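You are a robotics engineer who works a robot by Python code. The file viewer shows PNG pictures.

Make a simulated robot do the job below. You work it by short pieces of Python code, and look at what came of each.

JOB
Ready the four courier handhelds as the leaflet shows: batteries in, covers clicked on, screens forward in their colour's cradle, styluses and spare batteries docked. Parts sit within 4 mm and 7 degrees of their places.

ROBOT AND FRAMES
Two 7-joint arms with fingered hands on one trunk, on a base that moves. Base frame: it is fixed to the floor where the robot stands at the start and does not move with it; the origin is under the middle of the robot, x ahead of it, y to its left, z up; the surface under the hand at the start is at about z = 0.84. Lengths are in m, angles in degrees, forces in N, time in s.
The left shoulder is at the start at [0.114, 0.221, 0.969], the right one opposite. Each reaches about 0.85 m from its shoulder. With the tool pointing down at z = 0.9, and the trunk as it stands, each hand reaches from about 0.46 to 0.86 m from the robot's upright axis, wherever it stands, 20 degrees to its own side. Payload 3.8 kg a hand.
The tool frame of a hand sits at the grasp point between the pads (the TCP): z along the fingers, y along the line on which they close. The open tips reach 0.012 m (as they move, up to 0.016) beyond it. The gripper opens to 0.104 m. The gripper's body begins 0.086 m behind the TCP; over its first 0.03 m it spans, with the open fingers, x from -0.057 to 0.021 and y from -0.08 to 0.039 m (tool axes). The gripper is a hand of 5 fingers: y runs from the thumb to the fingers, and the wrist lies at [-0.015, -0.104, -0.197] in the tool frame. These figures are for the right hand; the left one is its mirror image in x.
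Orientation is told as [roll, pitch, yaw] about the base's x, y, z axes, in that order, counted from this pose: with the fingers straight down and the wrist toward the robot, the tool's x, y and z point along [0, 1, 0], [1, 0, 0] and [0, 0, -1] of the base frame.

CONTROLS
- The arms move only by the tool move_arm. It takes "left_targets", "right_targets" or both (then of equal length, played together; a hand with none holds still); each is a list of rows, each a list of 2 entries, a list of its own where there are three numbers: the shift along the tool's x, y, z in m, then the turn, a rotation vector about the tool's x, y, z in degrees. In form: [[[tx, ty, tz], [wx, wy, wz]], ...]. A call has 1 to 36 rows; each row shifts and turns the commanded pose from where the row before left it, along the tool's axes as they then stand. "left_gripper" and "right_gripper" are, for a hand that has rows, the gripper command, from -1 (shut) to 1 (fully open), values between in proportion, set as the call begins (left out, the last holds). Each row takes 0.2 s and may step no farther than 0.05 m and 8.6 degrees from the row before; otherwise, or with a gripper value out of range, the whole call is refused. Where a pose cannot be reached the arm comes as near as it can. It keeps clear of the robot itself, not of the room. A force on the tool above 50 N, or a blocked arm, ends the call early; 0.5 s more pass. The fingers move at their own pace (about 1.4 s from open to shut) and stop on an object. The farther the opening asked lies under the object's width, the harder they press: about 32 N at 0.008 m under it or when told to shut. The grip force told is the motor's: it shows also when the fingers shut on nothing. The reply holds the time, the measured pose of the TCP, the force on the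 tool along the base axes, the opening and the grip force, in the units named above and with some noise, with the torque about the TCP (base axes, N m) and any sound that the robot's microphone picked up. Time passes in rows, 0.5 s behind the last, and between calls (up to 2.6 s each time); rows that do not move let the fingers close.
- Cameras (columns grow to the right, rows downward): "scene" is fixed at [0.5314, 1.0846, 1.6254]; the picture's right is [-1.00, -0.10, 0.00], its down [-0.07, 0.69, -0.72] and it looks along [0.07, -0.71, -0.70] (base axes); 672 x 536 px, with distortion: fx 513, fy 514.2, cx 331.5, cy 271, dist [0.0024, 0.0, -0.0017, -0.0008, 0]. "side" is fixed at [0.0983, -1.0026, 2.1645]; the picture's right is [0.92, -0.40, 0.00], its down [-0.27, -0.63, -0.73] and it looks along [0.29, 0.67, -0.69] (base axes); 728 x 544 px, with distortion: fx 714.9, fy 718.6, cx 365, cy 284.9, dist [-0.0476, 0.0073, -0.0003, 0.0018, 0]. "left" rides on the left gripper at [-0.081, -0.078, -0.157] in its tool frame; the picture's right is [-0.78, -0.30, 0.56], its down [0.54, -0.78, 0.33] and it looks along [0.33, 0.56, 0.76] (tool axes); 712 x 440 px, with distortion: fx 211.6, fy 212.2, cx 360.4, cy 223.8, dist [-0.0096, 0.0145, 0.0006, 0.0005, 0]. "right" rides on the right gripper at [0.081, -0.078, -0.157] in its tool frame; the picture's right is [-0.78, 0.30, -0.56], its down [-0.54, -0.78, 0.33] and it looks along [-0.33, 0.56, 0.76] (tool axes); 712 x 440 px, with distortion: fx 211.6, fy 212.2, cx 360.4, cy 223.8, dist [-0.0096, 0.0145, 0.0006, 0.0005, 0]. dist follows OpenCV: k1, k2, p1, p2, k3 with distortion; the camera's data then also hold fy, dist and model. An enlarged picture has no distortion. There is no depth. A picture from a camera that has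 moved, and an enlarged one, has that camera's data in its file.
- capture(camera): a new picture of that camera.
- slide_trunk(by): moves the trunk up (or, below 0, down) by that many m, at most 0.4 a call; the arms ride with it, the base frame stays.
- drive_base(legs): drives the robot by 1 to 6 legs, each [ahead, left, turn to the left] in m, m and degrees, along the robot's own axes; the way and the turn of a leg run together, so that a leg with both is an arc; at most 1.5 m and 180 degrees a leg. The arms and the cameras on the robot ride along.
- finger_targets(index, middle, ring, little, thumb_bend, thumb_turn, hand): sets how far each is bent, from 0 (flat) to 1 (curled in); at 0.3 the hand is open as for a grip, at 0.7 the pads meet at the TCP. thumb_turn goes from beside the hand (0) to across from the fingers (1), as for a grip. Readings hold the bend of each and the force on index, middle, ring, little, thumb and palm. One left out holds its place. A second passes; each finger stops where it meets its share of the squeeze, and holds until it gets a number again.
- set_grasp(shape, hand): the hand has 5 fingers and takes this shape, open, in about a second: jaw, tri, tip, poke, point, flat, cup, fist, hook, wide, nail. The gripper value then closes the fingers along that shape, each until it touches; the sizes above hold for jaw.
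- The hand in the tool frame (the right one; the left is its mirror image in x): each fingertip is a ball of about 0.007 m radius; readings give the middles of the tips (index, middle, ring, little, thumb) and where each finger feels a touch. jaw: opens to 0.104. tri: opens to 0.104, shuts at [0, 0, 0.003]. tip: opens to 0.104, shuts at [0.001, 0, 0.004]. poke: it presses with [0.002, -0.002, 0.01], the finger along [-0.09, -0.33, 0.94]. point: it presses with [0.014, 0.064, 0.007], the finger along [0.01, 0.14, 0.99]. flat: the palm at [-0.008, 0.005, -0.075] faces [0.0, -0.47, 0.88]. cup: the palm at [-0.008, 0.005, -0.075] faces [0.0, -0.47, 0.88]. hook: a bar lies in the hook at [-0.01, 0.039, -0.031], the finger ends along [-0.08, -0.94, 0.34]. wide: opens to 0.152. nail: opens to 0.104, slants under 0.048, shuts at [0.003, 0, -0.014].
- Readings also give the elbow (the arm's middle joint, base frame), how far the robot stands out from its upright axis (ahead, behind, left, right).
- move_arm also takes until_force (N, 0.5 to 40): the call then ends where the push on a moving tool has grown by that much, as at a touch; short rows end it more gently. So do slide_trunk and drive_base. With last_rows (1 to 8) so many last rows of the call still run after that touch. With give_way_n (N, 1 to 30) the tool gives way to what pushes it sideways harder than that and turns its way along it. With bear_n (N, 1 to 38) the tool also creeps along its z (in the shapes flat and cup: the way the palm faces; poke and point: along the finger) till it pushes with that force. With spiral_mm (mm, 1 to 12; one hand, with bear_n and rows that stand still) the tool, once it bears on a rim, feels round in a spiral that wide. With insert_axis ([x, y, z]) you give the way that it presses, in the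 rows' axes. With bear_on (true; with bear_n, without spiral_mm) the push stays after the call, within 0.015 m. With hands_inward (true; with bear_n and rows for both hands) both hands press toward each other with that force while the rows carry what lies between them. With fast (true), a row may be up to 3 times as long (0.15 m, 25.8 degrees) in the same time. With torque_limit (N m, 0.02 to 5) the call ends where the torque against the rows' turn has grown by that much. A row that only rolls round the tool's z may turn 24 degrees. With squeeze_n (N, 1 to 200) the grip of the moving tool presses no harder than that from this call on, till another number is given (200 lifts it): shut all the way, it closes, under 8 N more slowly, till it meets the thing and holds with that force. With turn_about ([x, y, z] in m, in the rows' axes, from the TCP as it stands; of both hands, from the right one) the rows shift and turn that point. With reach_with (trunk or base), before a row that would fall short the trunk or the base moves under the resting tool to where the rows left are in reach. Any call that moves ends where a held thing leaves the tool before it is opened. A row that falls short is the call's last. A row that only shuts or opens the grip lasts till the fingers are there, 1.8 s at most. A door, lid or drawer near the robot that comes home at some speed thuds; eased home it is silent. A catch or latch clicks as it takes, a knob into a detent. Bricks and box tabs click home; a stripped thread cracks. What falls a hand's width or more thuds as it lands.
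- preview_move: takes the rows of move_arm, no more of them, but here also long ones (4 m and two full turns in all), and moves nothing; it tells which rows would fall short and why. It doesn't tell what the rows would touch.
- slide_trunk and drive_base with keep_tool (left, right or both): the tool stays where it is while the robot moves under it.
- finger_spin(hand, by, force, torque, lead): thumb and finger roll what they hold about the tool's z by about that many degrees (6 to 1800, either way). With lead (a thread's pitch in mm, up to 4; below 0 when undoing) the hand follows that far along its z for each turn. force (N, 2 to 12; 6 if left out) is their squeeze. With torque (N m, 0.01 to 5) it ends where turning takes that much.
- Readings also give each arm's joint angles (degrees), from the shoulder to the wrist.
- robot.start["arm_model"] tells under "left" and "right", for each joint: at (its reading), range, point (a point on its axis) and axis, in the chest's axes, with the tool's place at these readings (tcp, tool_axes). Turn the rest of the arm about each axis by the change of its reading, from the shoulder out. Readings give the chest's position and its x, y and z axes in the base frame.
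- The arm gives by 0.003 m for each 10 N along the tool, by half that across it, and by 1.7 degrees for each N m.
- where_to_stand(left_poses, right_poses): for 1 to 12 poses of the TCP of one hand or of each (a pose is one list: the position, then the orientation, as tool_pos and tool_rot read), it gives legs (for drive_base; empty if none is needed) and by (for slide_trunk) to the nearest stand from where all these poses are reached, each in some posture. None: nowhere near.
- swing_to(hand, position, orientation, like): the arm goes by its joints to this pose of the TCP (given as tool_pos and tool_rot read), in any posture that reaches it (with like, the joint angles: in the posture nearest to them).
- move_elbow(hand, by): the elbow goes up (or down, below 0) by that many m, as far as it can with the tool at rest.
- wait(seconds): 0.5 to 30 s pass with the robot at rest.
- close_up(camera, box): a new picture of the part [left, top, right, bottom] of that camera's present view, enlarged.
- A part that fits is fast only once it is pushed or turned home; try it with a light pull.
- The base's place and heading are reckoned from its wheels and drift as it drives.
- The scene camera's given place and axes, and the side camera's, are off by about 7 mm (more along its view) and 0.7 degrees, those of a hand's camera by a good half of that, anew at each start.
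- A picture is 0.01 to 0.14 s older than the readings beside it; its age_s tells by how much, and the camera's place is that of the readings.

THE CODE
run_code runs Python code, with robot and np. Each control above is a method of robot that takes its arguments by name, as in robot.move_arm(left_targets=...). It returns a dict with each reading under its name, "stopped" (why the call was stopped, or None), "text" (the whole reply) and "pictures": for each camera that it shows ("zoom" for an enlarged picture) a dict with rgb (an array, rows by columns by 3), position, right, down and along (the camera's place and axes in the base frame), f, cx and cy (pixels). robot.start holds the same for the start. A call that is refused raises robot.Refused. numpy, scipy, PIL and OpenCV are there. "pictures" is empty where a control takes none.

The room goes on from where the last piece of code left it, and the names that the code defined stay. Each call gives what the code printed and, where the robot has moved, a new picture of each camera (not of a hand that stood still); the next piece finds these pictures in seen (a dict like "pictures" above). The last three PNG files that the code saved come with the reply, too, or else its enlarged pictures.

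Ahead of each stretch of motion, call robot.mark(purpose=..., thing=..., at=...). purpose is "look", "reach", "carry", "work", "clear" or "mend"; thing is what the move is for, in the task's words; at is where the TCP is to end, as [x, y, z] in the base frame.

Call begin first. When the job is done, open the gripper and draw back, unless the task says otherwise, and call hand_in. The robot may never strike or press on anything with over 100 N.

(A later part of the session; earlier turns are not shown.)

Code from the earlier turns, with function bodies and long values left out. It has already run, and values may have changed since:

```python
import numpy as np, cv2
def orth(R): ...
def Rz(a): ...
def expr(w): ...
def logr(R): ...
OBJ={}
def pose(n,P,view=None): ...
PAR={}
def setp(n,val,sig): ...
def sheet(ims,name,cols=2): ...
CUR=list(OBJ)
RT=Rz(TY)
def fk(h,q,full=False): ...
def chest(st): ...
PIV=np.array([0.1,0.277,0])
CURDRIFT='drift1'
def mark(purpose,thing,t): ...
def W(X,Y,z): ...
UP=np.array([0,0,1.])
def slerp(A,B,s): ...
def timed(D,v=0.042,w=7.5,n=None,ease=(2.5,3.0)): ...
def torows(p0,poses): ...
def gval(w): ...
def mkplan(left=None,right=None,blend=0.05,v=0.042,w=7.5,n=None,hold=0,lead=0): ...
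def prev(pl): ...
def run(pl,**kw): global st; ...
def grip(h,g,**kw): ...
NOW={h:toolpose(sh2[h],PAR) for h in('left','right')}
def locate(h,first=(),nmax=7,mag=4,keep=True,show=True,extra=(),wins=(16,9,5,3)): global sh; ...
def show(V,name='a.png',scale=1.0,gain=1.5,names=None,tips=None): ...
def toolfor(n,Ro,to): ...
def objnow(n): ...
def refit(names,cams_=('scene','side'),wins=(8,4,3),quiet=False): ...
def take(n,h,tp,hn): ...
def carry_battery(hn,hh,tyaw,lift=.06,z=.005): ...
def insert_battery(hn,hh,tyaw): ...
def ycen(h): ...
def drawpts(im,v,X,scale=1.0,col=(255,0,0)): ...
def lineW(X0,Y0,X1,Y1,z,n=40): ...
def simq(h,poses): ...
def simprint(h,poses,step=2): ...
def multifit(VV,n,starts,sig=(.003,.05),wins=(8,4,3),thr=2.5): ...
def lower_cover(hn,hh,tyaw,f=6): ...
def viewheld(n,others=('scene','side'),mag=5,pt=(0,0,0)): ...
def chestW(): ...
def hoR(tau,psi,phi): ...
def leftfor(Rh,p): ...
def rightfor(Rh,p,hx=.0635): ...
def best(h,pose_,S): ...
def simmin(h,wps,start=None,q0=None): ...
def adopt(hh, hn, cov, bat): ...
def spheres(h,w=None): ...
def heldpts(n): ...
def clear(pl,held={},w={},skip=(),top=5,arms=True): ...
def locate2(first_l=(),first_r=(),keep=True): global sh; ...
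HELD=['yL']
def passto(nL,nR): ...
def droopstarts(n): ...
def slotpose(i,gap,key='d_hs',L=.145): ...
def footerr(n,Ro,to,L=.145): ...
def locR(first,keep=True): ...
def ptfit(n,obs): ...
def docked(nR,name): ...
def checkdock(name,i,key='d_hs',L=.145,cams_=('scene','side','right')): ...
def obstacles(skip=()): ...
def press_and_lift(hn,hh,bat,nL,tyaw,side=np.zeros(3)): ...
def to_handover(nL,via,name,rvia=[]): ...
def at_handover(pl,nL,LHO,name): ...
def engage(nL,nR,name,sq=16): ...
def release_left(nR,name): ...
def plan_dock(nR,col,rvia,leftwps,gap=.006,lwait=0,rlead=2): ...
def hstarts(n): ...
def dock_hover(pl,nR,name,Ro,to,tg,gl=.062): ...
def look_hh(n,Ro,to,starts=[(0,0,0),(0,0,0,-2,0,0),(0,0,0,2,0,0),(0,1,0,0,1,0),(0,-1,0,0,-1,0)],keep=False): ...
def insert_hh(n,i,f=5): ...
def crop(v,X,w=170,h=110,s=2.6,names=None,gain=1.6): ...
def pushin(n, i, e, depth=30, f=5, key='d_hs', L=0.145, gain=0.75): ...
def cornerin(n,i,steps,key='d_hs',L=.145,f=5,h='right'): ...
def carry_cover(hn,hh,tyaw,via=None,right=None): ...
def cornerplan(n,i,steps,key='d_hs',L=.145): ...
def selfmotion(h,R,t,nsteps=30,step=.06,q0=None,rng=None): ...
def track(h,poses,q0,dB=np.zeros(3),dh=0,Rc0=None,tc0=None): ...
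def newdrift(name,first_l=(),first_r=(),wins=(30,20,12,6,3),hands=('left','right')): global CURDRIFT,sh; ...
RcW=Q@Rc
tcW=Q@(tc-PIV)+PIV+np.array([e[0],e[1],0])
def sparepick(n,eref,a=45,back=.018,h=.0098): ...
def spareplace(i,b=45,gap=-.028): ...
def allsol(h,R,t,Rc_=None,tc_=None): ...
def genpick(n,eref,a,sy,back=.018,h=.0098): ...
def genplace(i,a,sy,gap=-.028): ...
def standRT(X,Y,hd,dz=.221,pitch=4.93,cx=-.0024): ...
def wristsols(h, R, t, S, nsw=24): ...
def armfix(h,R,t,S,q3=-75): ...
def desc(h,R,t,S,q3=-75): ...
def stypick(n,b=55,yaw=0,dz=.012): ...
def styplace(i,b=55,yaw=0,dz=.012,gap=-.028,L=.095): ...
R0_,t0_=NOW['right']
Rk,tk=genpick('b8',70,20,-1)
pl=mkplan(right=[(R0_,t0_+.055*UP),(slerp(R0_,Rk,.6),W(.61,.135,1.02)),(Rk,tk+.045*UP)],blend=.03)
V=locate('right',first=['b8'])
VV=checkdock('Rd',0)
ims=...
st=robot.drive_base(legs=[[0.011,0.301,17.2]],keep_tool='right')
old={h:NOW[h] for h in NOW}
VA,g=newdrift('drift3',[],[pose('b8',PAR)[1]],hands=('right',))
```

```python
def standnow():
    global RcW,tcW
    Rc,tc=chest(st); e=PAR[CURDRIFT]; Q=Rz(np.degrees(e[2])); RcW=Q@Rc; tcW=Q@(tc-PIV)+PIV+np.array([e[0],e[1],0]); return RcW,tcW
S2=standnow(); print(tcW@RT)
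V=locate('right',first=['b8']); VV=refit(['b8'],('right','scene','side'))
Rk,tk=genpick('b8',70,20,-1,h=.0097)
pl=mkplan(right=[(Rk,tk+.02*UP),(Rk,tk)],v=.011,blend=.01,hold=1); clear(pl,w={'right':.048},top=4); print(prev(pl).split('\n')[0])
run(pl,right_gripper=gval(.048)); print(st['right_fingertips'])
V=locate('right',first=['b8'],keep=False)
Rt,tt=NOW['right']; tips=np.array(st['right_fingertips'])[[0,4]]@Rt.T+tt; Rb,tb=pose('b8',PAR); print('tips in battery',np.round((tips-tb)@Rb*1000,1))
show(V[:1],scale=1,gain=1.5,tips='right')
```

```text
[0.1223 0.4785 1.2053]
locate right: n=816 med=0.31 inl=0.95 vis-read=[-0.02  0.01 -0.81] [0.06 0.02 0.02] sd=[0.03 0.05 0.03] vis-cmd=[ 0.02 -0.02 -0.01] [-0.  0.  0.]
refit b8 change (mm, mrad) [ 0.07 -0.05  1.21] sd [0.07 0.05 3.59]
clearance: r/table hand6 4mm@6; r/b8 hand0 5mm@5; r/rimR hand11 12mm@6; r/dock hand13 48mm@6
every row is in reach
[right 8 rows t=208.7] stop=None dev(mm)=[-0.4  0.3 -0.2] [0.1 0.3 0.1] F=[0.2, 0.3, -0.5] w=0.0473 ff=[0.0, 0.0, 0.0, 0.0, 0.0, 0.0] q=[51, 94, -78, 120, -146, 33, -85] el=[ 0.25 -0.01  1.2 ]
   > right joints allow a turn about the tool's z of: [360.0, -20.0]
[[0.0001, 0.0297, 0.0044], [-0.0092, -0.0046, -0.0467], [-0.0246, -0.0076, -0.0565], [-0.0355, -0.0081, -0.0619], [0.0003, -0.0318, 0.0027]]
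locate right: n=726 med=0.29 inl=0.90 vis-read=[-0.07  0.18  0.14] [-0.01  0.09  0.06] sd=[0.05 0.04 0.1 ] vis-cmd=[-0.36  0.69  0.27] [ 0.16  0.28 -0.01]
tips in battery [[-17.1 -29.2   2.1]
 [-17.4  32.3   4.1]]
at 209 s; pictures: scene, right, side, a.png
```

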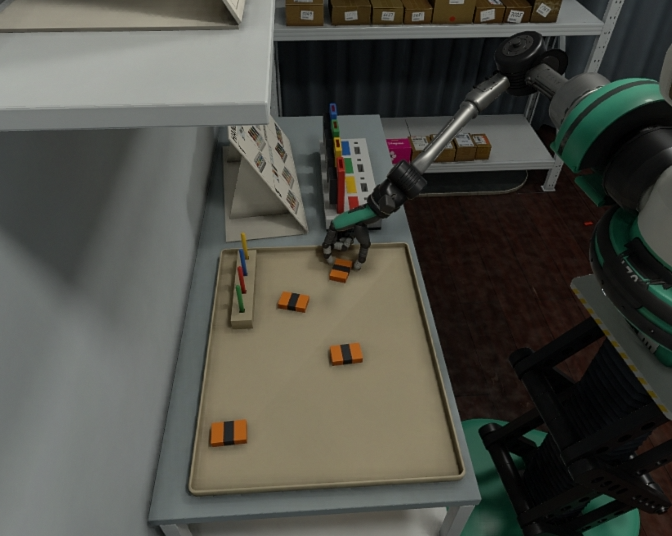

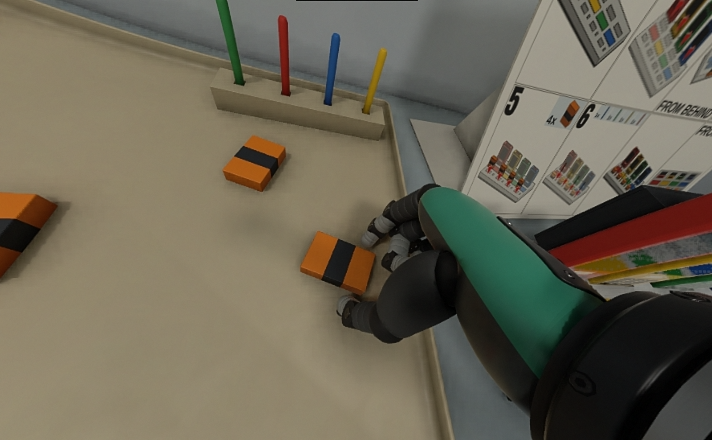

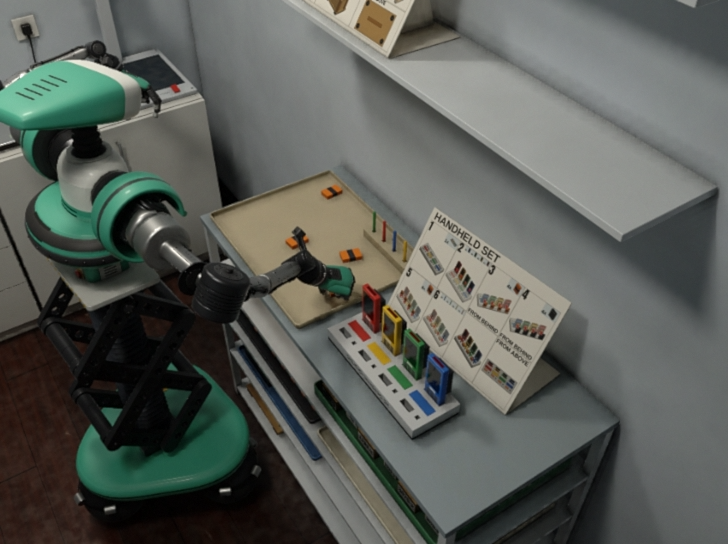

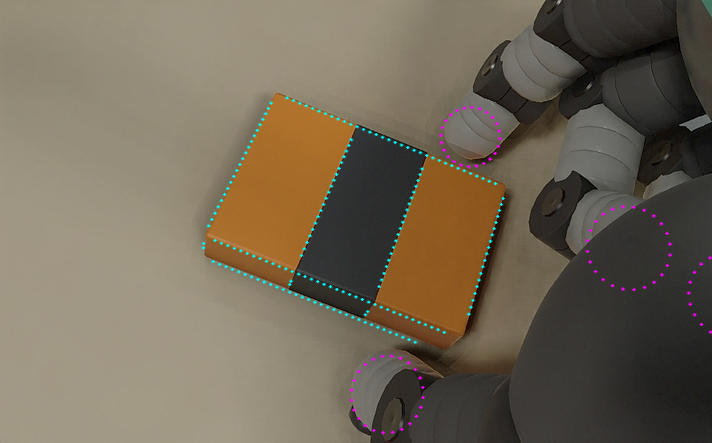

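```python
grip('right',-1,squeeze_n=10); print(st['right_fingertips'])
def takebat(n,hn,Rk):
    # hold model with x = battery's long axis toward the pinched (top) end, z = away from the upper face
    R,t=pose(n,PAR); Rt,tt=NOW['right']; u=R[:,0]*np.sign((tt-t)@R[:,0]); z=-UP; R2=np.c_[u,np.cross(z,u),z]
    OBJ[hn]=dict(tp='bat',mode='held',hand='right',R0=Rt.T@R2); p=Rt.T@(t-tt); f=np.array(st['right_fingertips']); p[1]=(f[0,1]+f[4,1]+.001)/2
    setp(hn,np.r_[p,0,0,0],[.003]*3+[.1]*3); CUR.remove(n); HELD[:]=[hn]
V=locate('right',first=['b7'],keep=False)
takebat('b8','b8h',Rk); VV=viewheld('b8h'); g=multifit(VV,'b8h',[(0,0,0),(0,0,0,0,0,3),(0,0,0,0,0,-3)],wins=(12,6,3)); show(VV[:2],scale=.9,gain=1.5,names=['b8h'],tips='right')
Ro,to=slotpose(0,.006,'d_bs',.056); Rs,ts=toolfor('b8h',Ro,to); print(np.round(RT.T@Rs,2),ts@RT,desc('right',Rs,ts,S2))
```

```text
[right 1 rows t=210.2] stop=None dev(mm)=[-0.  -0.6 -0.3] [-0.1  0.   0.1] F=[0.1, -0.2, 0.0] w=0.0314 ff=[8.7, 0.1, 0.0, 0.0, 8.8, 0.0] q=[51, 94, -78, 120, -146, 33, -85] el=[ 0.25 -0.01  1.2 ]
   > right joints allow a turn about the tool's z of: [360.0, -20.0]
[[0.0002, 0.0221, 0.0044], [-0.009, -0.0036, -0.0509], [-0.0248, -0.0068, -0.0601], [-0.0361, -0.0062, -0.066], [0.0001, -0.0239, 0.0027]]
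locate right: n=724 med=0.35 inl=0.89 vis-read=[-0.03  0.2  -0.12] [-0.03  0.07  0.1 ] sd=[0.05 0.05 0.11] vis-cmd=[ 0.06 -0.15 -0.16] [-0.03 -0.   -0.06]
  score 155.5 [15.16  0.27 12.09] [0.21 0.04 0.88]
  score 155.4 [15.16  0.27 12.09] [0.22 0.06 0.9 ]
  score 155.3 [15.16  0.27 12.09] [0.22 0.04 0.88]
('right', 's148r') 117 med|r| 0.27 inl 1.00
('scene', None) 60 med|r| 0.15 inl 0.97
('side', None) 8 med|r| 1.49 inl 0.38
  sd [0.06 0.06 0.11] [0.42 0.35 0.16]
[[-0.34  0.01  0.94]
 [-0.01  1.   -0.01]
 [-0.94 -0.01 -0.34]] [0.5369 0.0126 0.9329] [ 11 117 -75 103] A(55,64,-54) B(-125,-64,126) el[ 0.23 -0.01  1.31] wr[ 0.36 -0.09  1.02]
at 210 s; pictures: scene, right, side, a.png
```

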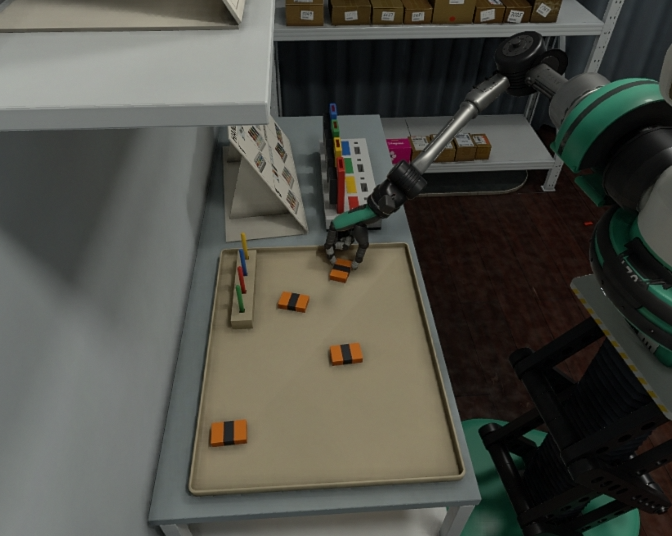

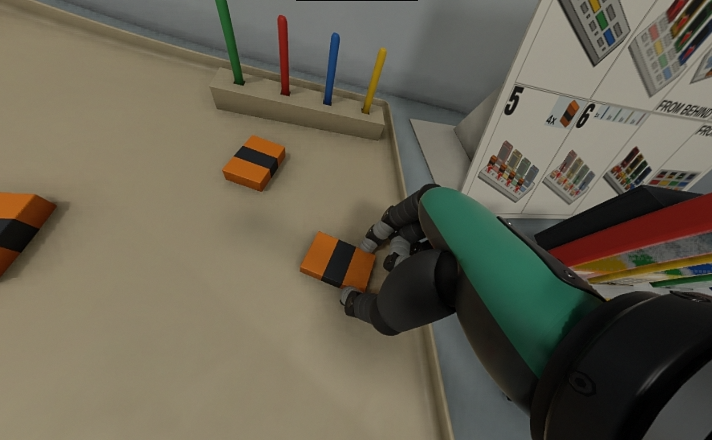

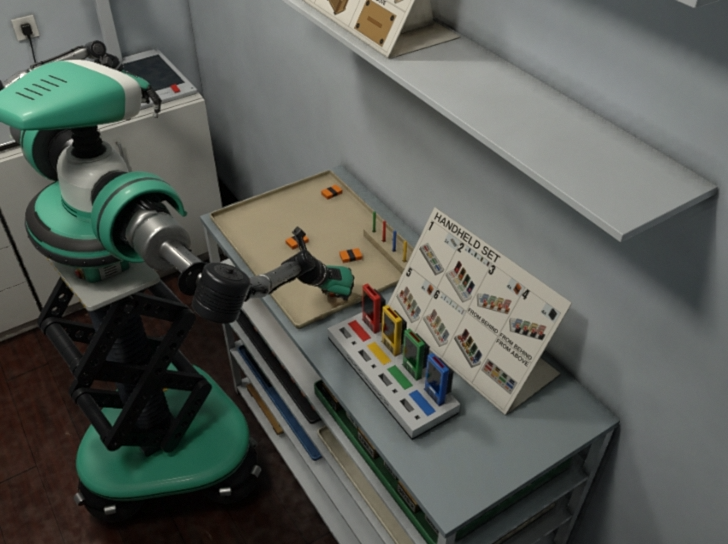

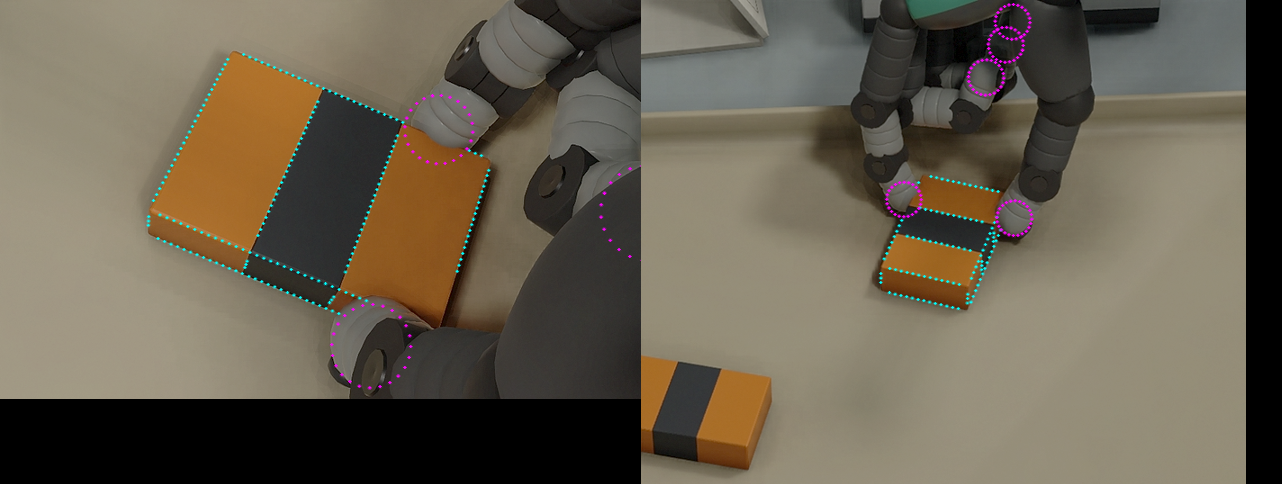

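```python
def fkW(h,qdeg,S):
    R,p,Pp,A=fk(h,np.radians(qdeg)); return S[0]@R,S[0]@p+S[1]
def solq(R,t,S,br,q3=-75):
    w=armfix('right',R,t,S,q3)[0].copy(); f=lambda a:(a+360)%360-180
    if br=='B': w[4:]=[f(w[4]),-w[5],f(w[6])]
    return w
def jpath(A_,B_,qa,qb,S,vias=None,m=24):
    # orientations from the joint line qa->qb (ends matched to A_, B_), places along a smooth curve through vias
    from scipy.interpolate import CubicSpline
    Ra,ta=fkW('right',qa,S); Rb,tb=fkW('right',qb,S); ea=logr(Ra.T@A_[0]); eb=logr(Rb.T@B_[0]); out=[]
    if vias is not None: cs=CubicSpline([0]+[s for s,_ in vias]+[1],[A_[1]]+[p for _,p in vias]+[B_[1]],bc_type='natural')
    for s in np.linspace(0,1,m+1):
        R,t=fkW('right',qa+(qb-qa)*s,S); out.append((R@expr(ea*(1-s)+eb*s),cs(s) if vias is not None else t+(A_[1]-ta)*(1-s)+(B_[1]-tb)*s))
    return out
def smooth(D,k=9):
    # even resampling and light smoothing of a dense pose list
    ds=[max(np.linalg.norm(b[1]-a[1])/.03,np.degrees(np.linalg.norm(logr(a[0].T@b[0])))/7.5) for a,b in zip(D,D[1:])]; S_=np.r_[0,np.cumsum(ds)]; x=np.linspace(0,S_[-1],int(S_[-1]*6)+2); E=[]
    for u in x:
        i=int(np.clip(np.searchsorted(S_,u),1,len(S_)-1)); f=(u-S_[i-1])/max(S_[i]-S_[i-1],1e-12); E.append((slerp(D[i-1][0],D[i][0],f),D[i-1][1]+f*(D[i][1]-D[i-1][1])))
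    out=[]
    for i in range(len(E)):
        r=min(k,i,len(E)-1-i); out.append((orth(sum(e[0] for e in E[i-r:i+r+1])),np.mean([e[1] for e in E[i-r:i+r+1]],0)))
    return out
R0_,t0_=NOW['right']; A_=(R0_,t0_+.045*UP); B_=(Rs,ts+.02*UP)
qa=solq(*A_,S2,'A'); qb=solq(*B_,S2,'A',-60); print(qa,qb)
J=jpath(A_,B_,qa,qb,S2); print(np.round([p[1]@RT for p in J[::3]],3))
D_=smooth([NOW['right']]+J+[(Rs,ts)]); pl={'right':timed(D_,v=.035,w=8.2)+[(Rs,ts)]}; print(len(pl['right']))
clear(pl,held={'right':'b8h'},top=8); simprint('right',pl['right'],3)
if len(pl['right'])<=36: print(prev(pl).split('\n')[0])
```

```text
[  55.3867   97.9964  -75.      123.8866 -135.9713   36.2811  -92.5897] [-23.0161 128.5897 -60.     105.3201  74.8553  81.2118 -60.9744]
[[0.613 0.171 0.903]
 [0.527 0.145 0.845]
 [0.445 0.14  0.824]
 [0.388 0.149 0.835]
 [0.37  0.16  0.862]
 [0.389 0.158 0.891]
 [0.433 0.134 0.915]
 [0.488 0.084 0.934]
 [0.537 0.013 0.953]]
34
clearance: r/table hand9 -11mm@7; r/rimR hand2 -8mm@4; r/rimN hand7 -7mm@8; r/table held 0mm@12; r/dock hand13 4mm@6; r/dock held 6mm@32; r/rimN held 14mm@24; r/rimR held 18mm@24
0 [  52   95  -77  121 -144   34  -87] err 0.0000 mg 20 el [ 0.24 -0.02  1.2 ] wr [0.49 0.13 1.05]
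3 [  50  100  -74  123 -122   39  -90] err 0.0000 mg 21 el [ 0.22 -0.03  1.22] wr [0.48 0.11 1.07]
6 [  46  103  -75  121 -104   44  -88] err 0.0000 mg 23 el [ 0.22 -0.03  1.23] wr [0.46 0.09 1.05]
9 [ 43 105 -77 119 -86  49 -85] err 0.0000 mg 25 el [ 0.21 -0.02  1.24] wr [0.45 0.07 1.04]
12 [ 40 107 -79 118 -69  54 -81] err 0.0000 mg 26 el [ 0.2  -0.02  1.25] wr [0.43 0.04 1.03]
15 [ 38 109 -81 116 -52  59 -75] err 0.0000 mg 28 el [ 0.2  -0.02  1.26] wr [0.42 0.02 1.02]
18 [ 36 112 -83 114 -35  64 -68] err 0.0000 mg 30 el [ 0.19 -0.02  1.27] wr [ 0.4  -0.01  1.01]
21 [ 35 114 -85 112 -18  67 -60] err 0.0000 mg 32 el [ 0.19 -0.02  1.28] wr [ 0.38 -0.03  1.02]
24 [ 35 116 -86 110   0  67 -52] err 0.0000 mg 31 el [ 0.18 -0.02  1.29] wr [ 0.37 -0.05  1.02]
27 [ 36 117 -89 108  18  63 -45] err 0.0000 mg 30 el [ 0.18 -0.01  1.29] wr [ 0.36 -0.07  1.03]
30 [ 40 118 -91 105  37  56 -43] err 0.0000 mg 29 el [ 0.17 -0.01  1.29] wr [ 0.36 -0.09  1.03]
33 [ 39 115 -92 103  41  55 -46] err 0.0000 mg 32 el [ 0.18 -0.02  1.28] wr [ 0.36 -0.09  1.02]
every row is in reach
at 210 s; pictures: scene, side
```

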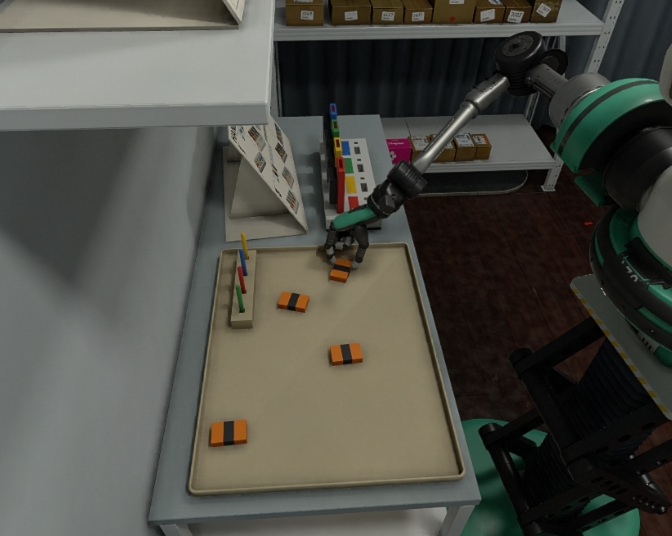

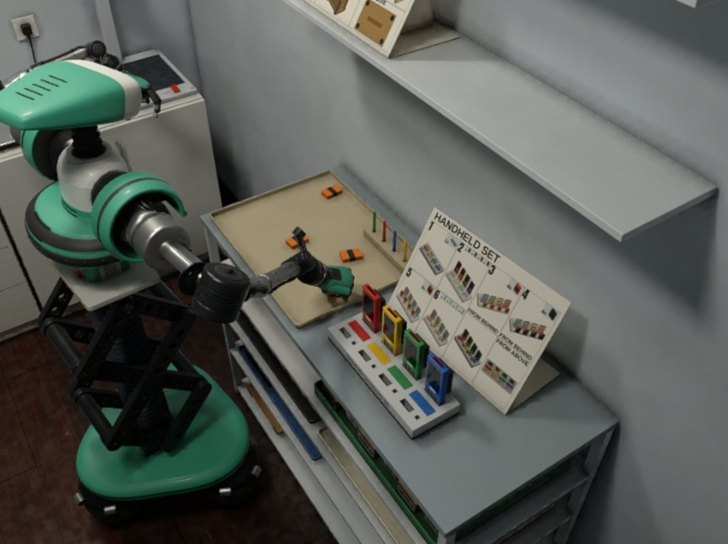

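```python
A_=(R0_,t0_+.035*UP)
qb=solq(*B_,S2,'A',-88)
J=jpath(A_,B_,qa,qb,S2,vias=[(.2,W(.56,.165,.925)),(.5,W(.505,.14,.945)),(.8,W(.51,.06,.965))])
D_=smooth([NOW['right']]+J+[(Rs,ts)],k=6); pl={'right':timed(D_,v=.035,w=8.2)+[(Rs,ts)]*2}; print(len(pl['right']))
clear(pl,held={'right':'b8h'},top=8); simprint('right',pl['right'],3); print(np.round([p[1]@RT for p in pl['right'][::2]],3))
if len(pl['right'])<=36: print(prev(pl).split('\n')[0])
```

```text
34
clearance: r/dock held 6mm@31; r/table held 11mm@0; r/rimR hand11 23mm@0; r/rimR held 43mm@1; r/rimN hand2 46mm@15; r/Rd hand13 51mm@3; r/dock hand11 51mm@0; r/Rd held 53mm@30
0 [  52   95  -77  121 -144   34  -87] err 0.0000 mg 20 el [ 0.24 -0.02  1.2 ] wr [0.49 0.13 1.05]
3 [  53  100  -70  123 -117   42  -91] err 0.0000 mg 21 el [ 0.22 -0.03  1.22] wr [0.49 0.12 1.1 ]
6 [ 54 103 -68 122 -96  50 -86] err 0.0000 mg 22 el [ 0.21 -0.03  1.24] wr [0.5  0.1  1.12]
9 [ 54 106 -67 120 -79  55 -78] err 0.0000 mg 24 el [ 0.2  -0.02  1.25] wr [0.49 0.07 1.13]
12 [ 53 109 -69 117 -64  58 -70] err 0.0000 mg 27 el [ 0.19 -0.02  1.26] wr [0.48 0.04 1.13]
15 [ 52 112 -73 114 -48  60 -63] err 0.0000 mg 30 el [ 0.18 -0.02  1.27] wr [0.47 0.01 1.12]
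18 [ 52 115 -78 111 -33  62 -57] err 0.0000 mg 32 el [ 0.16 -0.02  1.27] wr [ 0.45 -0.03  1.11]
21 [ 52 118 -82 106 -18  63 -50] err 0.0000 mg 29 el [ 0.15 -0.02  1.28] wr [ 0.42 -0.07  1.1 ]
24 [ 51 119 -88 104  -2  62 -42] err 0.0000 mg 28 el [ 0.15 -0.01  1.28] wr [ 0.4  -0.09  1.08]
27 [ 52 119 -94 104  15  57 -37] err 0.0000 mg 28 el [ 0.14 -0.01  1.28] wr [ 0.37 -0.1   1.06]
30 [  54  117 -100  104   32   52  -39] err 0.0000 mg 30 el [ 0.15 -0.02  1.27] wr [ 0.36 -0.09  1.02]
33 [ 51 116 -99 103  34  53 -41] err 0.0000 mg 31 el [ 0.16 -0.02  1.27] wr [ 0.36 -0.09  1.02]
[[0.613 0.171 0.869]
 [0.6   0.17  0.901]
 [0.582 0.168 0.913]
 [0.565 0.166 0.922]
 [0.549 0.163 0.93 ]
 [0.534 0.16  0.935]
 [0.521 0.156 0.938]
 [0.511 0.148 0.942]
 [0.504 0.136 0.947]
 [0.5   0.12  0.952]
 [0.501 0.1   0.958]
 [0.504 0.08  0.963]
 [0.51  0.059 0.965]
 [0.519 0.041 0.962]
 [0.53  0.023 0.957]
 [0.537 0.013 0.94 ]
 [0.537 0.013 0.933]]
every row is in reach
at 210 s; pictures: scene, side
```

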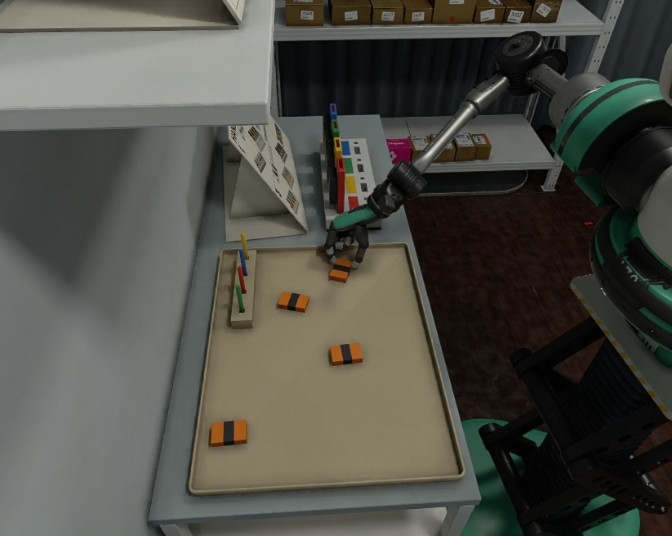

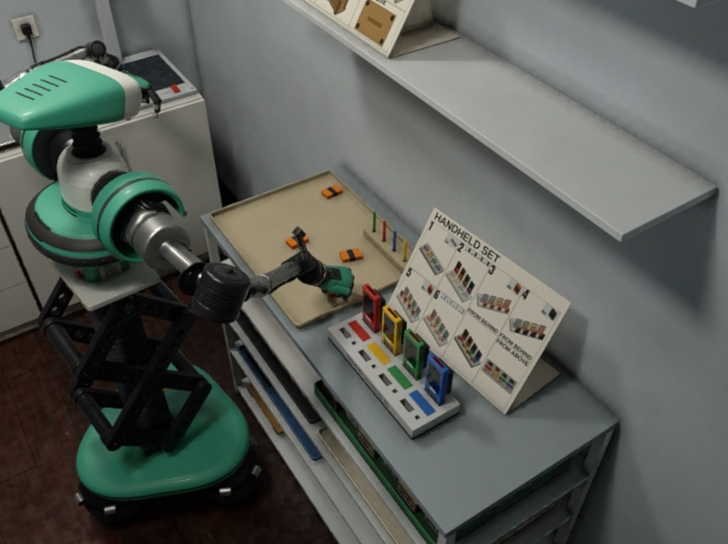

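```python
mark('carry','spare battery',ts-.034*UP); run(pl); print(st['right_fingertips'])
def look_bat(n,Ro,to,starts=None,keep=False,wins=(12,6,3)):
    V=locR([to-.03*UP],keep=keep); VV=viewheld(n,others=('scene','side'),mag=4)
    g=multifit(VV,n,starts or [(0,0,0),(0,0,0,0,2,0),(0,0,0,0,-2,0)],wins=wins); return VV,footerr(n,Ro,to,.056)
VV,e=look_bat('b8h',Ro,to,keep=True); show(VV,scale=.9,gain=1.5,names=['b8h','dock'])
```

```text
[right 34 rows t=217.2] stop=None dev(mm)=[0.5 0.  1.1] [-0.3 -0.1  0.2] F=[-0.1, 0.1, -0.3] w=0.0299 ff=[8.8, 0.1, 0.0, 0.0, 8.8, 0.0] q=[68, 118, -108, 103, 22, 49, -33] el=[ 0.13 -0.01  1.24]
   > right joints allow a turn about the tool's z of: [190.0, -250.0]
[[0.0002, 0.0221, 0.0044], [-0.0095, -0.003, -0.0588], [-0.0247, -0.0047, -0.0655], [-0.0375, -0.0051, -0.071], [-0.0008, -0.023, 0.0024]]
locate right: n=811 med=0.33 inl=0.86 vis-read=[ 1.08 -0.81  0.72] [0.02 0.06 0.07] sd=[0.17 0.05 0.04] vis-cmd=[ 1.43 -0.9   1.41] [-0.22 -0.08  0.21]
  score 133.7 [14.34  0.41 12.75] [-0.28  1.02 -0.04]
  score 133.6 [14.34  0.41 12.74] [-0.28  1.05 -0.03]
  score 133.6 [14.34  0.41 12.75] [-0.28  0.99 -0.05]
('right', 's150r') 92 med|r| 0.29 inl 0.79
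('scene', None) 47 med|r| 0.26 inl 0.98
('side', None) 33 med|r| 0.17 inl 0.97
  sd [0.06 0.08 0.09] [0.4  0.29 0.23]
foot-target (up, -Y, +X) mm [1.96 1.59 2.67] deg [-0.27  1.03 -1.15]
at 217 s; pictures: scene, right, side, a.png
```

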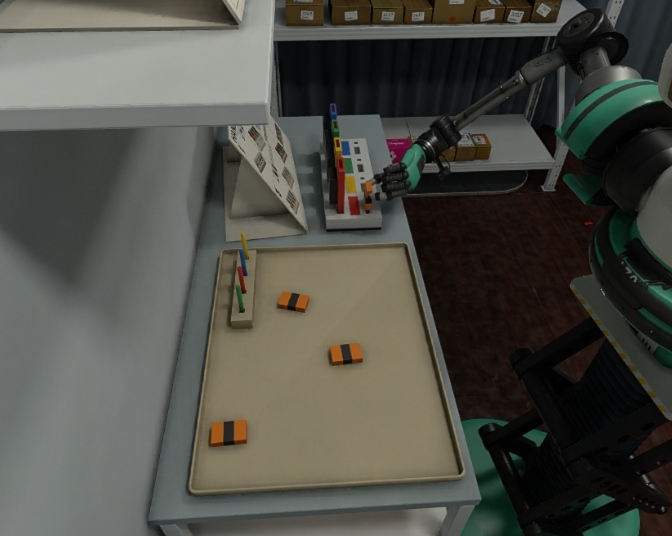

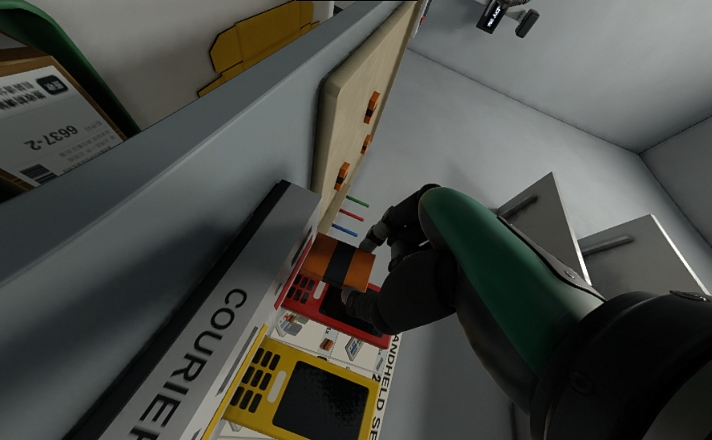

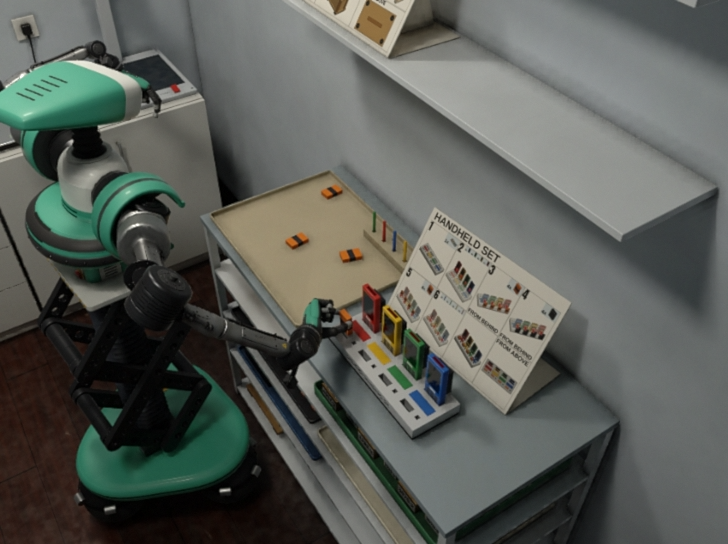

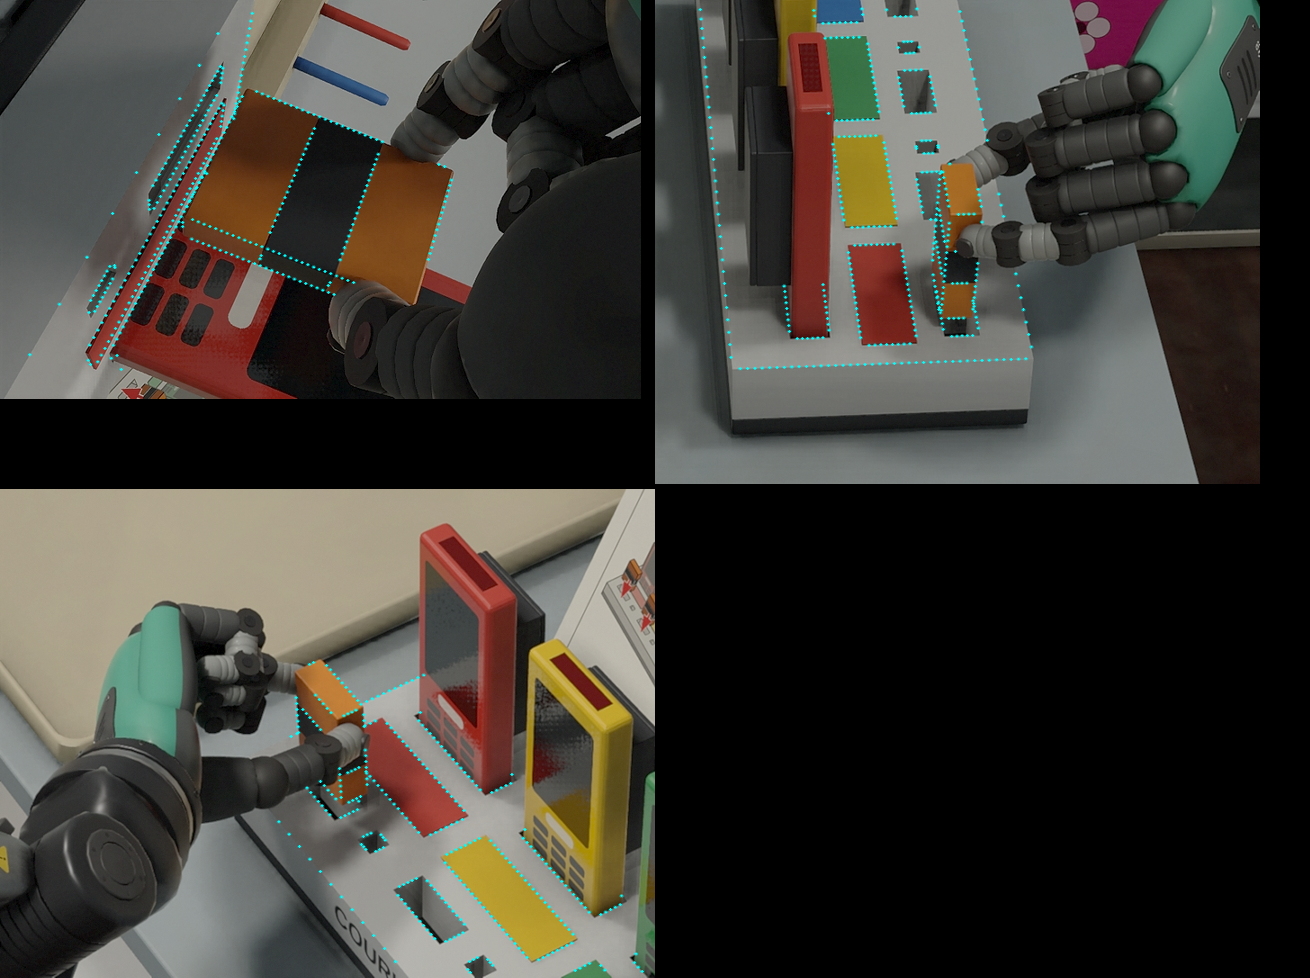

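```python
print(PAR['d_bs'],PAR['d_bat'] if 'd_bat' in PAR else None)
BW,BT,BL=.036,.014,.056; SW,STK=.0374,.0153
BSTEPS=[(3.5,3.5,2.3,2.4,4.5),(6,6,2.2,2.4,1.8),(6,6,2.2,2.4,0),(6,6,2.0,2.3,-1.1),(6,6,0.3,1.2,-1.4),(6,6,-.1,0.1,-2.2),(5.5,5,.15,.15,-4.5),(4,3.5,.35,.4,-8),(2,1.5,.55,.6,-12.5),(0,0,.65,.7,-17),(0,0,.65,.7,-21.5),(0,0,.65,.7,-25.5),(0,0,.65,.7,-28),(0,0,.65,.7,-29)]
def batpose(i,step,sy,sz):
    al,be,dx,dy,dz=step; Ro,to=slotpose(i,0,'d_bs',BL); foot0=to-Ro[:,0]*BL/2
    R=Ro@expr(np.radians([0,-sz*be,sy*al])); c=foot0+Ro@np.array([dz*.001,sy*(SW/2-dy*.001),sz*(STK/2-dx*.001)])
    return R,c-R@np.array([-BL/2,sy*BW/2,sz*BT/2])
def batplan(n,i,steps,sy,sz): return [toolfor(n,*batpose(i,s,sy,sz)) for s in steps]
P=batplan('b8h',0,BSTEPS,-1,-1); print(np.round(torows(NOW['right'],P[:3]),4)); clear({'right':P},top=5); print(prev({'right':P}).split('\n')[0])
run({'right':P},until_force=5)
Ro,to=slotpose(0,-.028,'d_bs',BL); print(st['right_fingertips'])
VV,e=look_bat('b8h',Ro,to); show(VV,scale=.9,gain=1.5,names=['b8h','dock'])
```

```text
[-0.036   0.0131  0.0153  0.0374] [0.056  0.036  0.0141 0.017 ]
[[[ 0.0032  0.0018 -0.0021]
  [ 0.5911 -2.477  -2.2828]]

 [[ 0.0027  0.0022 -0.0014]
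  [ 0.8953 -2.5008 -2.3333]]

 [[ 0.0017  0.0002  0.0005]
  [ 0.      0.      0.    ]]]
clearance: r/dock hand0 8mm@13; r/table hand0 44mm@13; r/Rd hand6 55mm@9; r/rimR hand2 60mm@13; r/Yd hand6 72mm@13
every row is in reach
[right 14 rows t=220.9] stop=None dev(mm)=[-0.5  1.  -0.6] [ 0.2 -0.3 -0.2] F=[0.1, -0.9, 2.2] w=0.0298 ff=[9.0, 0.1, 0.0, 0.1, 9.4, 0.0] q=[70, 113, -115, 99, 26, 52, -37] el=[ 0.15 -0.01  1.23]
   > right joints allow a turn about the tool's z of: [200.0, -250.0]
[[-0.0006, 0.0219, 0.0043], [-0.0095, -0.003, -0.0588], [-0.0247, -0.0047, -0.0655], [-0.0375, -0.0051, -0.071], [-0.0008, -0.023, 0.0024]]
locate right: n=284 med=0.49 inl=0.73 vis-read=[ 1.19 -0.46  0.96] [-0.   -0.03  0.08] sd=[0.85 0.18 0.06] vis-cmd=[ 0.91 -0.69  0.91] [ 0.04 -0.03  0.  ]
  score 53.4 [13.99  0.12 12.49] [-0.23  0.44 -0.78]
  score 53.1 [14.03  0.11 12.44] [-0.24  0.27 -0.81]
  score 52.8 [14.09  0.1  12.38] [-0.29 -0.02 -0.8 ]
('right', 's152r') 34 med|r| 0.66 inl 0.82
('scene', None) 23 med|r| 0.44 inl 0.83
('side', None) 19 med|r| 0.22 inl 0.95
  sd [0.18 0.16 0.21] [0.65 0.78 0.47]
foot-target (up, -Y, +X) mm [-0.26  0.21  0.29] deg [-0.13 -0.24 -0.5 ]
at 221 s; pictures: scene, right, side, a.png
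```

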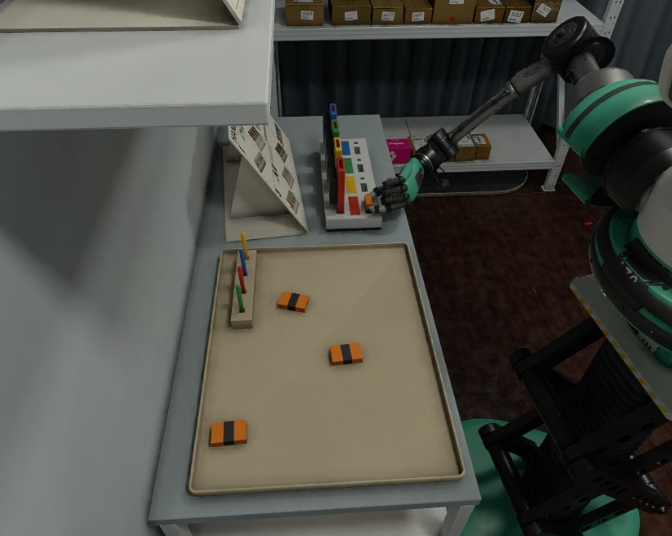

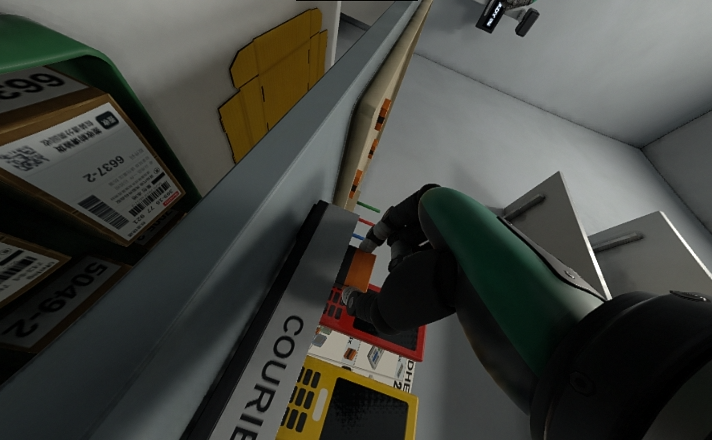

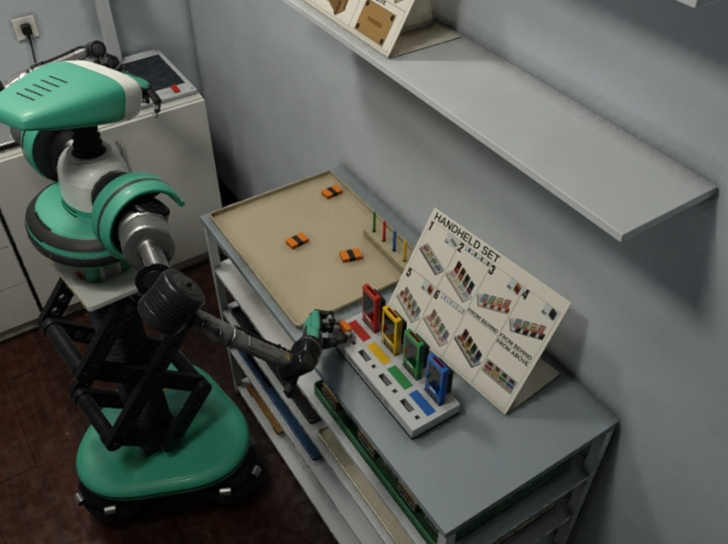

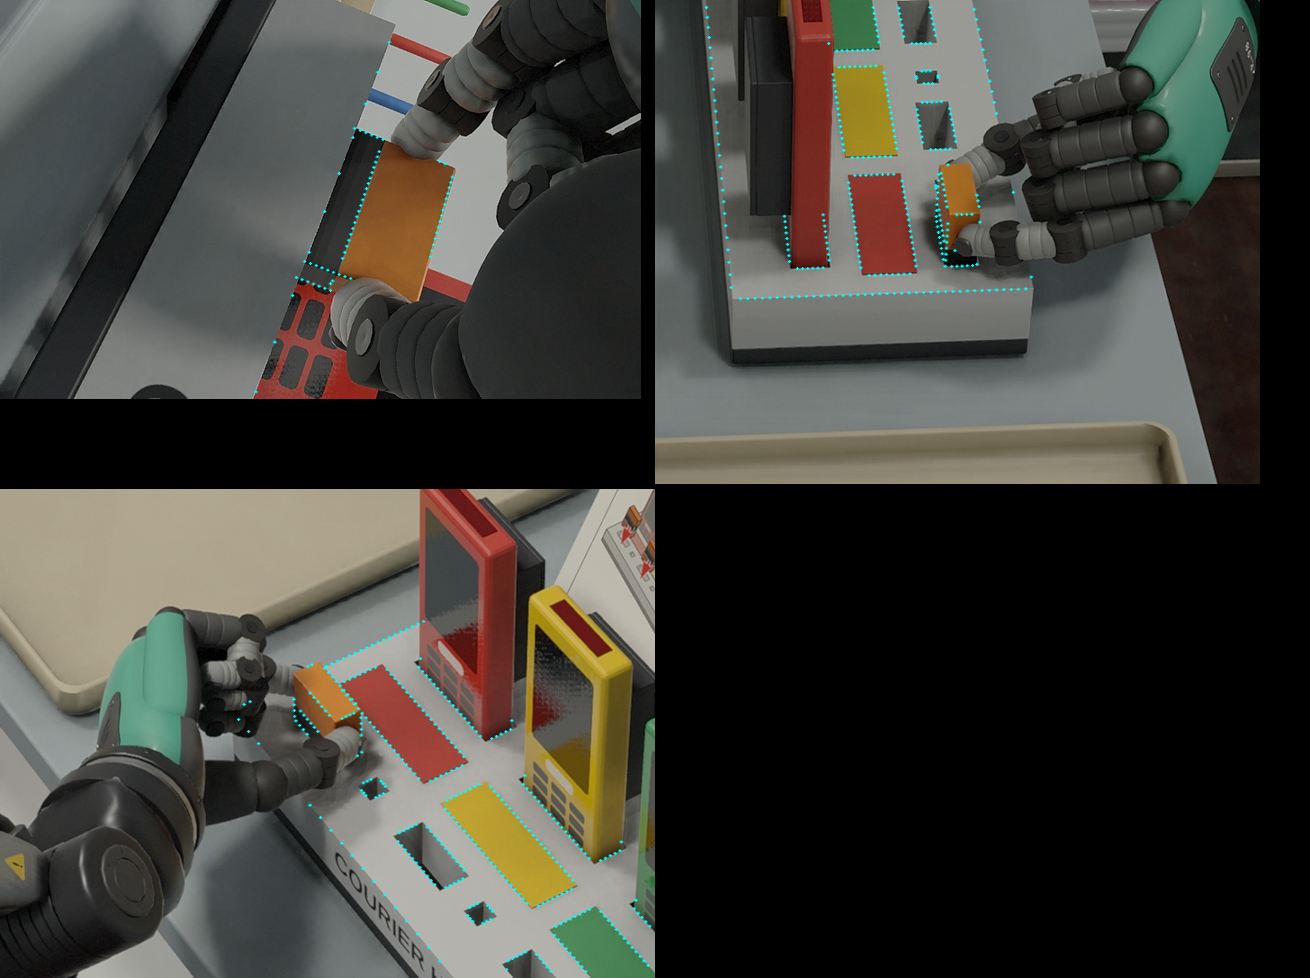

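```python
def dockedbat(n,name):
    R,t=objnow(n); OBJ[name]=dict(tp='bat',mode='free',R0=R); setp(name,np.r_[t,0,0,0],[.003]*3+[.05]*3); CUR.append(name); HELD[:]=[]
dockedbat('b8h','s0')
S2=standnow(); R0_,t0_=NOW['right']
Rk,tk=genpick('b7',0,35,1,h=.0097); B_=(Rk,tk+.03*UP-Rk[:,2]*.01); A_=(R0_,t0_+W(-.012,0,.04))
qa=solq(*A_,S2,'A',-108); 
for q3 in(-75,-90,-105): print(desc('right',*B_,S2,q3))
qb=solq(*B_,S2,'B',-85); print(qa,qb)
J=jpath(A_,B_,qa,qb,S2); print(np.round([p[1]@RT for p in J[::4]],3))
D_=smooth([NOW['right']]+J,k=6); pl={'right':timed(D_,v=.04,w=7.5)}; print(len(pl['right']))
clear(pl,w={'right':.05},top=8); simprint('right',pl['right'],1)
print(prev(pl).split('\n')[0])
```

```text
[ 62  74 -75 110] A(-116,29,146) B(64,-29,-34) el[0.32 0.01 1.15] wr[0.57 0.21 1.07]
[ 75  75 -90 110] A(-117,26,150) B(63,-26,-30) el[0.33 0.01 1.16] wr[0.57 0.21 1.07]
[  88   74 -105  110] A(-117,23,153) B(63,-23,-27) el[0.34 0.01 1.18] wr[0.57 0.21 1.07]
[  66.808   119.9093 -108.      104.5605   22.0263   50.8097  -31.5367] [ 70.4756  74.5732 -85.     109.8949  63.4565 -26.578  -31.5708]
[[0.525 0.012 0.938]
 [0.588 0.033 0.93 ]
 [0.64  0.065 0.922]
 [0.678 0.107 0.913]
 [0.701 0.159 0.904]
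 [0.708 0.218 0.897]
 [0.697 0.281 0.895]]
13
clearance: r/Rd hand7 -9mm@4; r/s0 hand0 6mm@0; r/dock hand6 20mm@0; r/b7 hand0 27mm@11; r/rimR hand6 36mm@7; r/table hand0 40mm@12; r/leaflet hand6 41mm@6; r/Yd hand6 53mm@2
0 [  67  114 -112  100   26   51  -36] err 0.0000 mg 33 el [ 0.14 -0.02  1.23] wr [ 0.35 -0.09  0.99]
1 [  64  117 -106  104   26   49  -34] err 0.0000 mg 30 el [ 0.13 -0.02  1.25] wr [ 0.36 -0.09  1.02]
2 [  64  114 -103  105   29   42  -33] err 0.0000 mg 33 el [ 0.15 -0.02  1.24] wr [ 0.39 -0.07  1.02]
3 [  64  110 -101  106   33   34  -33] err 0.0000 mg 37 el [ 0.17 -0.03  1.23] wr [ 0.42 -0.04  1.02]
4 [ 65 105 -98 106  37  26 -33] err 0.0000 mg 38 el [ 0.19 -0.03  1.22] wr [ 0.45 -0.01  1.02]
5 [ 65 101 -95 107  41  18 -33] err 0.0000 mg 37 el [ 0.21 -0.03  1.21] wr [0.48 0.02 1.02]
6 [ 66  96 -93 108  45   9 -32] err 0.0000 mg 36 el [ 0.23 -0.03  1.2 ] wr [0.5  0.05 1.02]
7 [ 65  91 -89 108  46   1 -29] err 0.0000 mg 36 el [ 0.26 -0.02  1.19] wr [0.52 0.09 1.03]
8 [ 67  86 -88 109  54  -7 -33] err 0.0000 mg 35 el [ 0.28 -0.02  1.18] wr [0.54 0.12 1.04]
9 [ 68  82 -86 109  58 -15 -32] err 0.0000 mg 35 el [ 0.3  -0.01  1.17] wr [0.56 0.16 1.05]
10 [ 69  78 -85 110  61 -22 -32] err 0.0000 mg 34 el [ 0.31 -0.    1.16] wr [0.57 0.18 1.06]
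11 [ 69  75 -84 110  63 -25 -32] err 0.0000 mg 34 el [0.32 0.01 1.16] wr [0.57 0.2  1.06]
12 [ 68  75 -83 110  64 -27 -32] err 0.0000 mg 34 el [0.33 0.01 1.16] wr [0.57 0.21 1.07]
every row is in reach
at 221 s; pictures: scene, side
```

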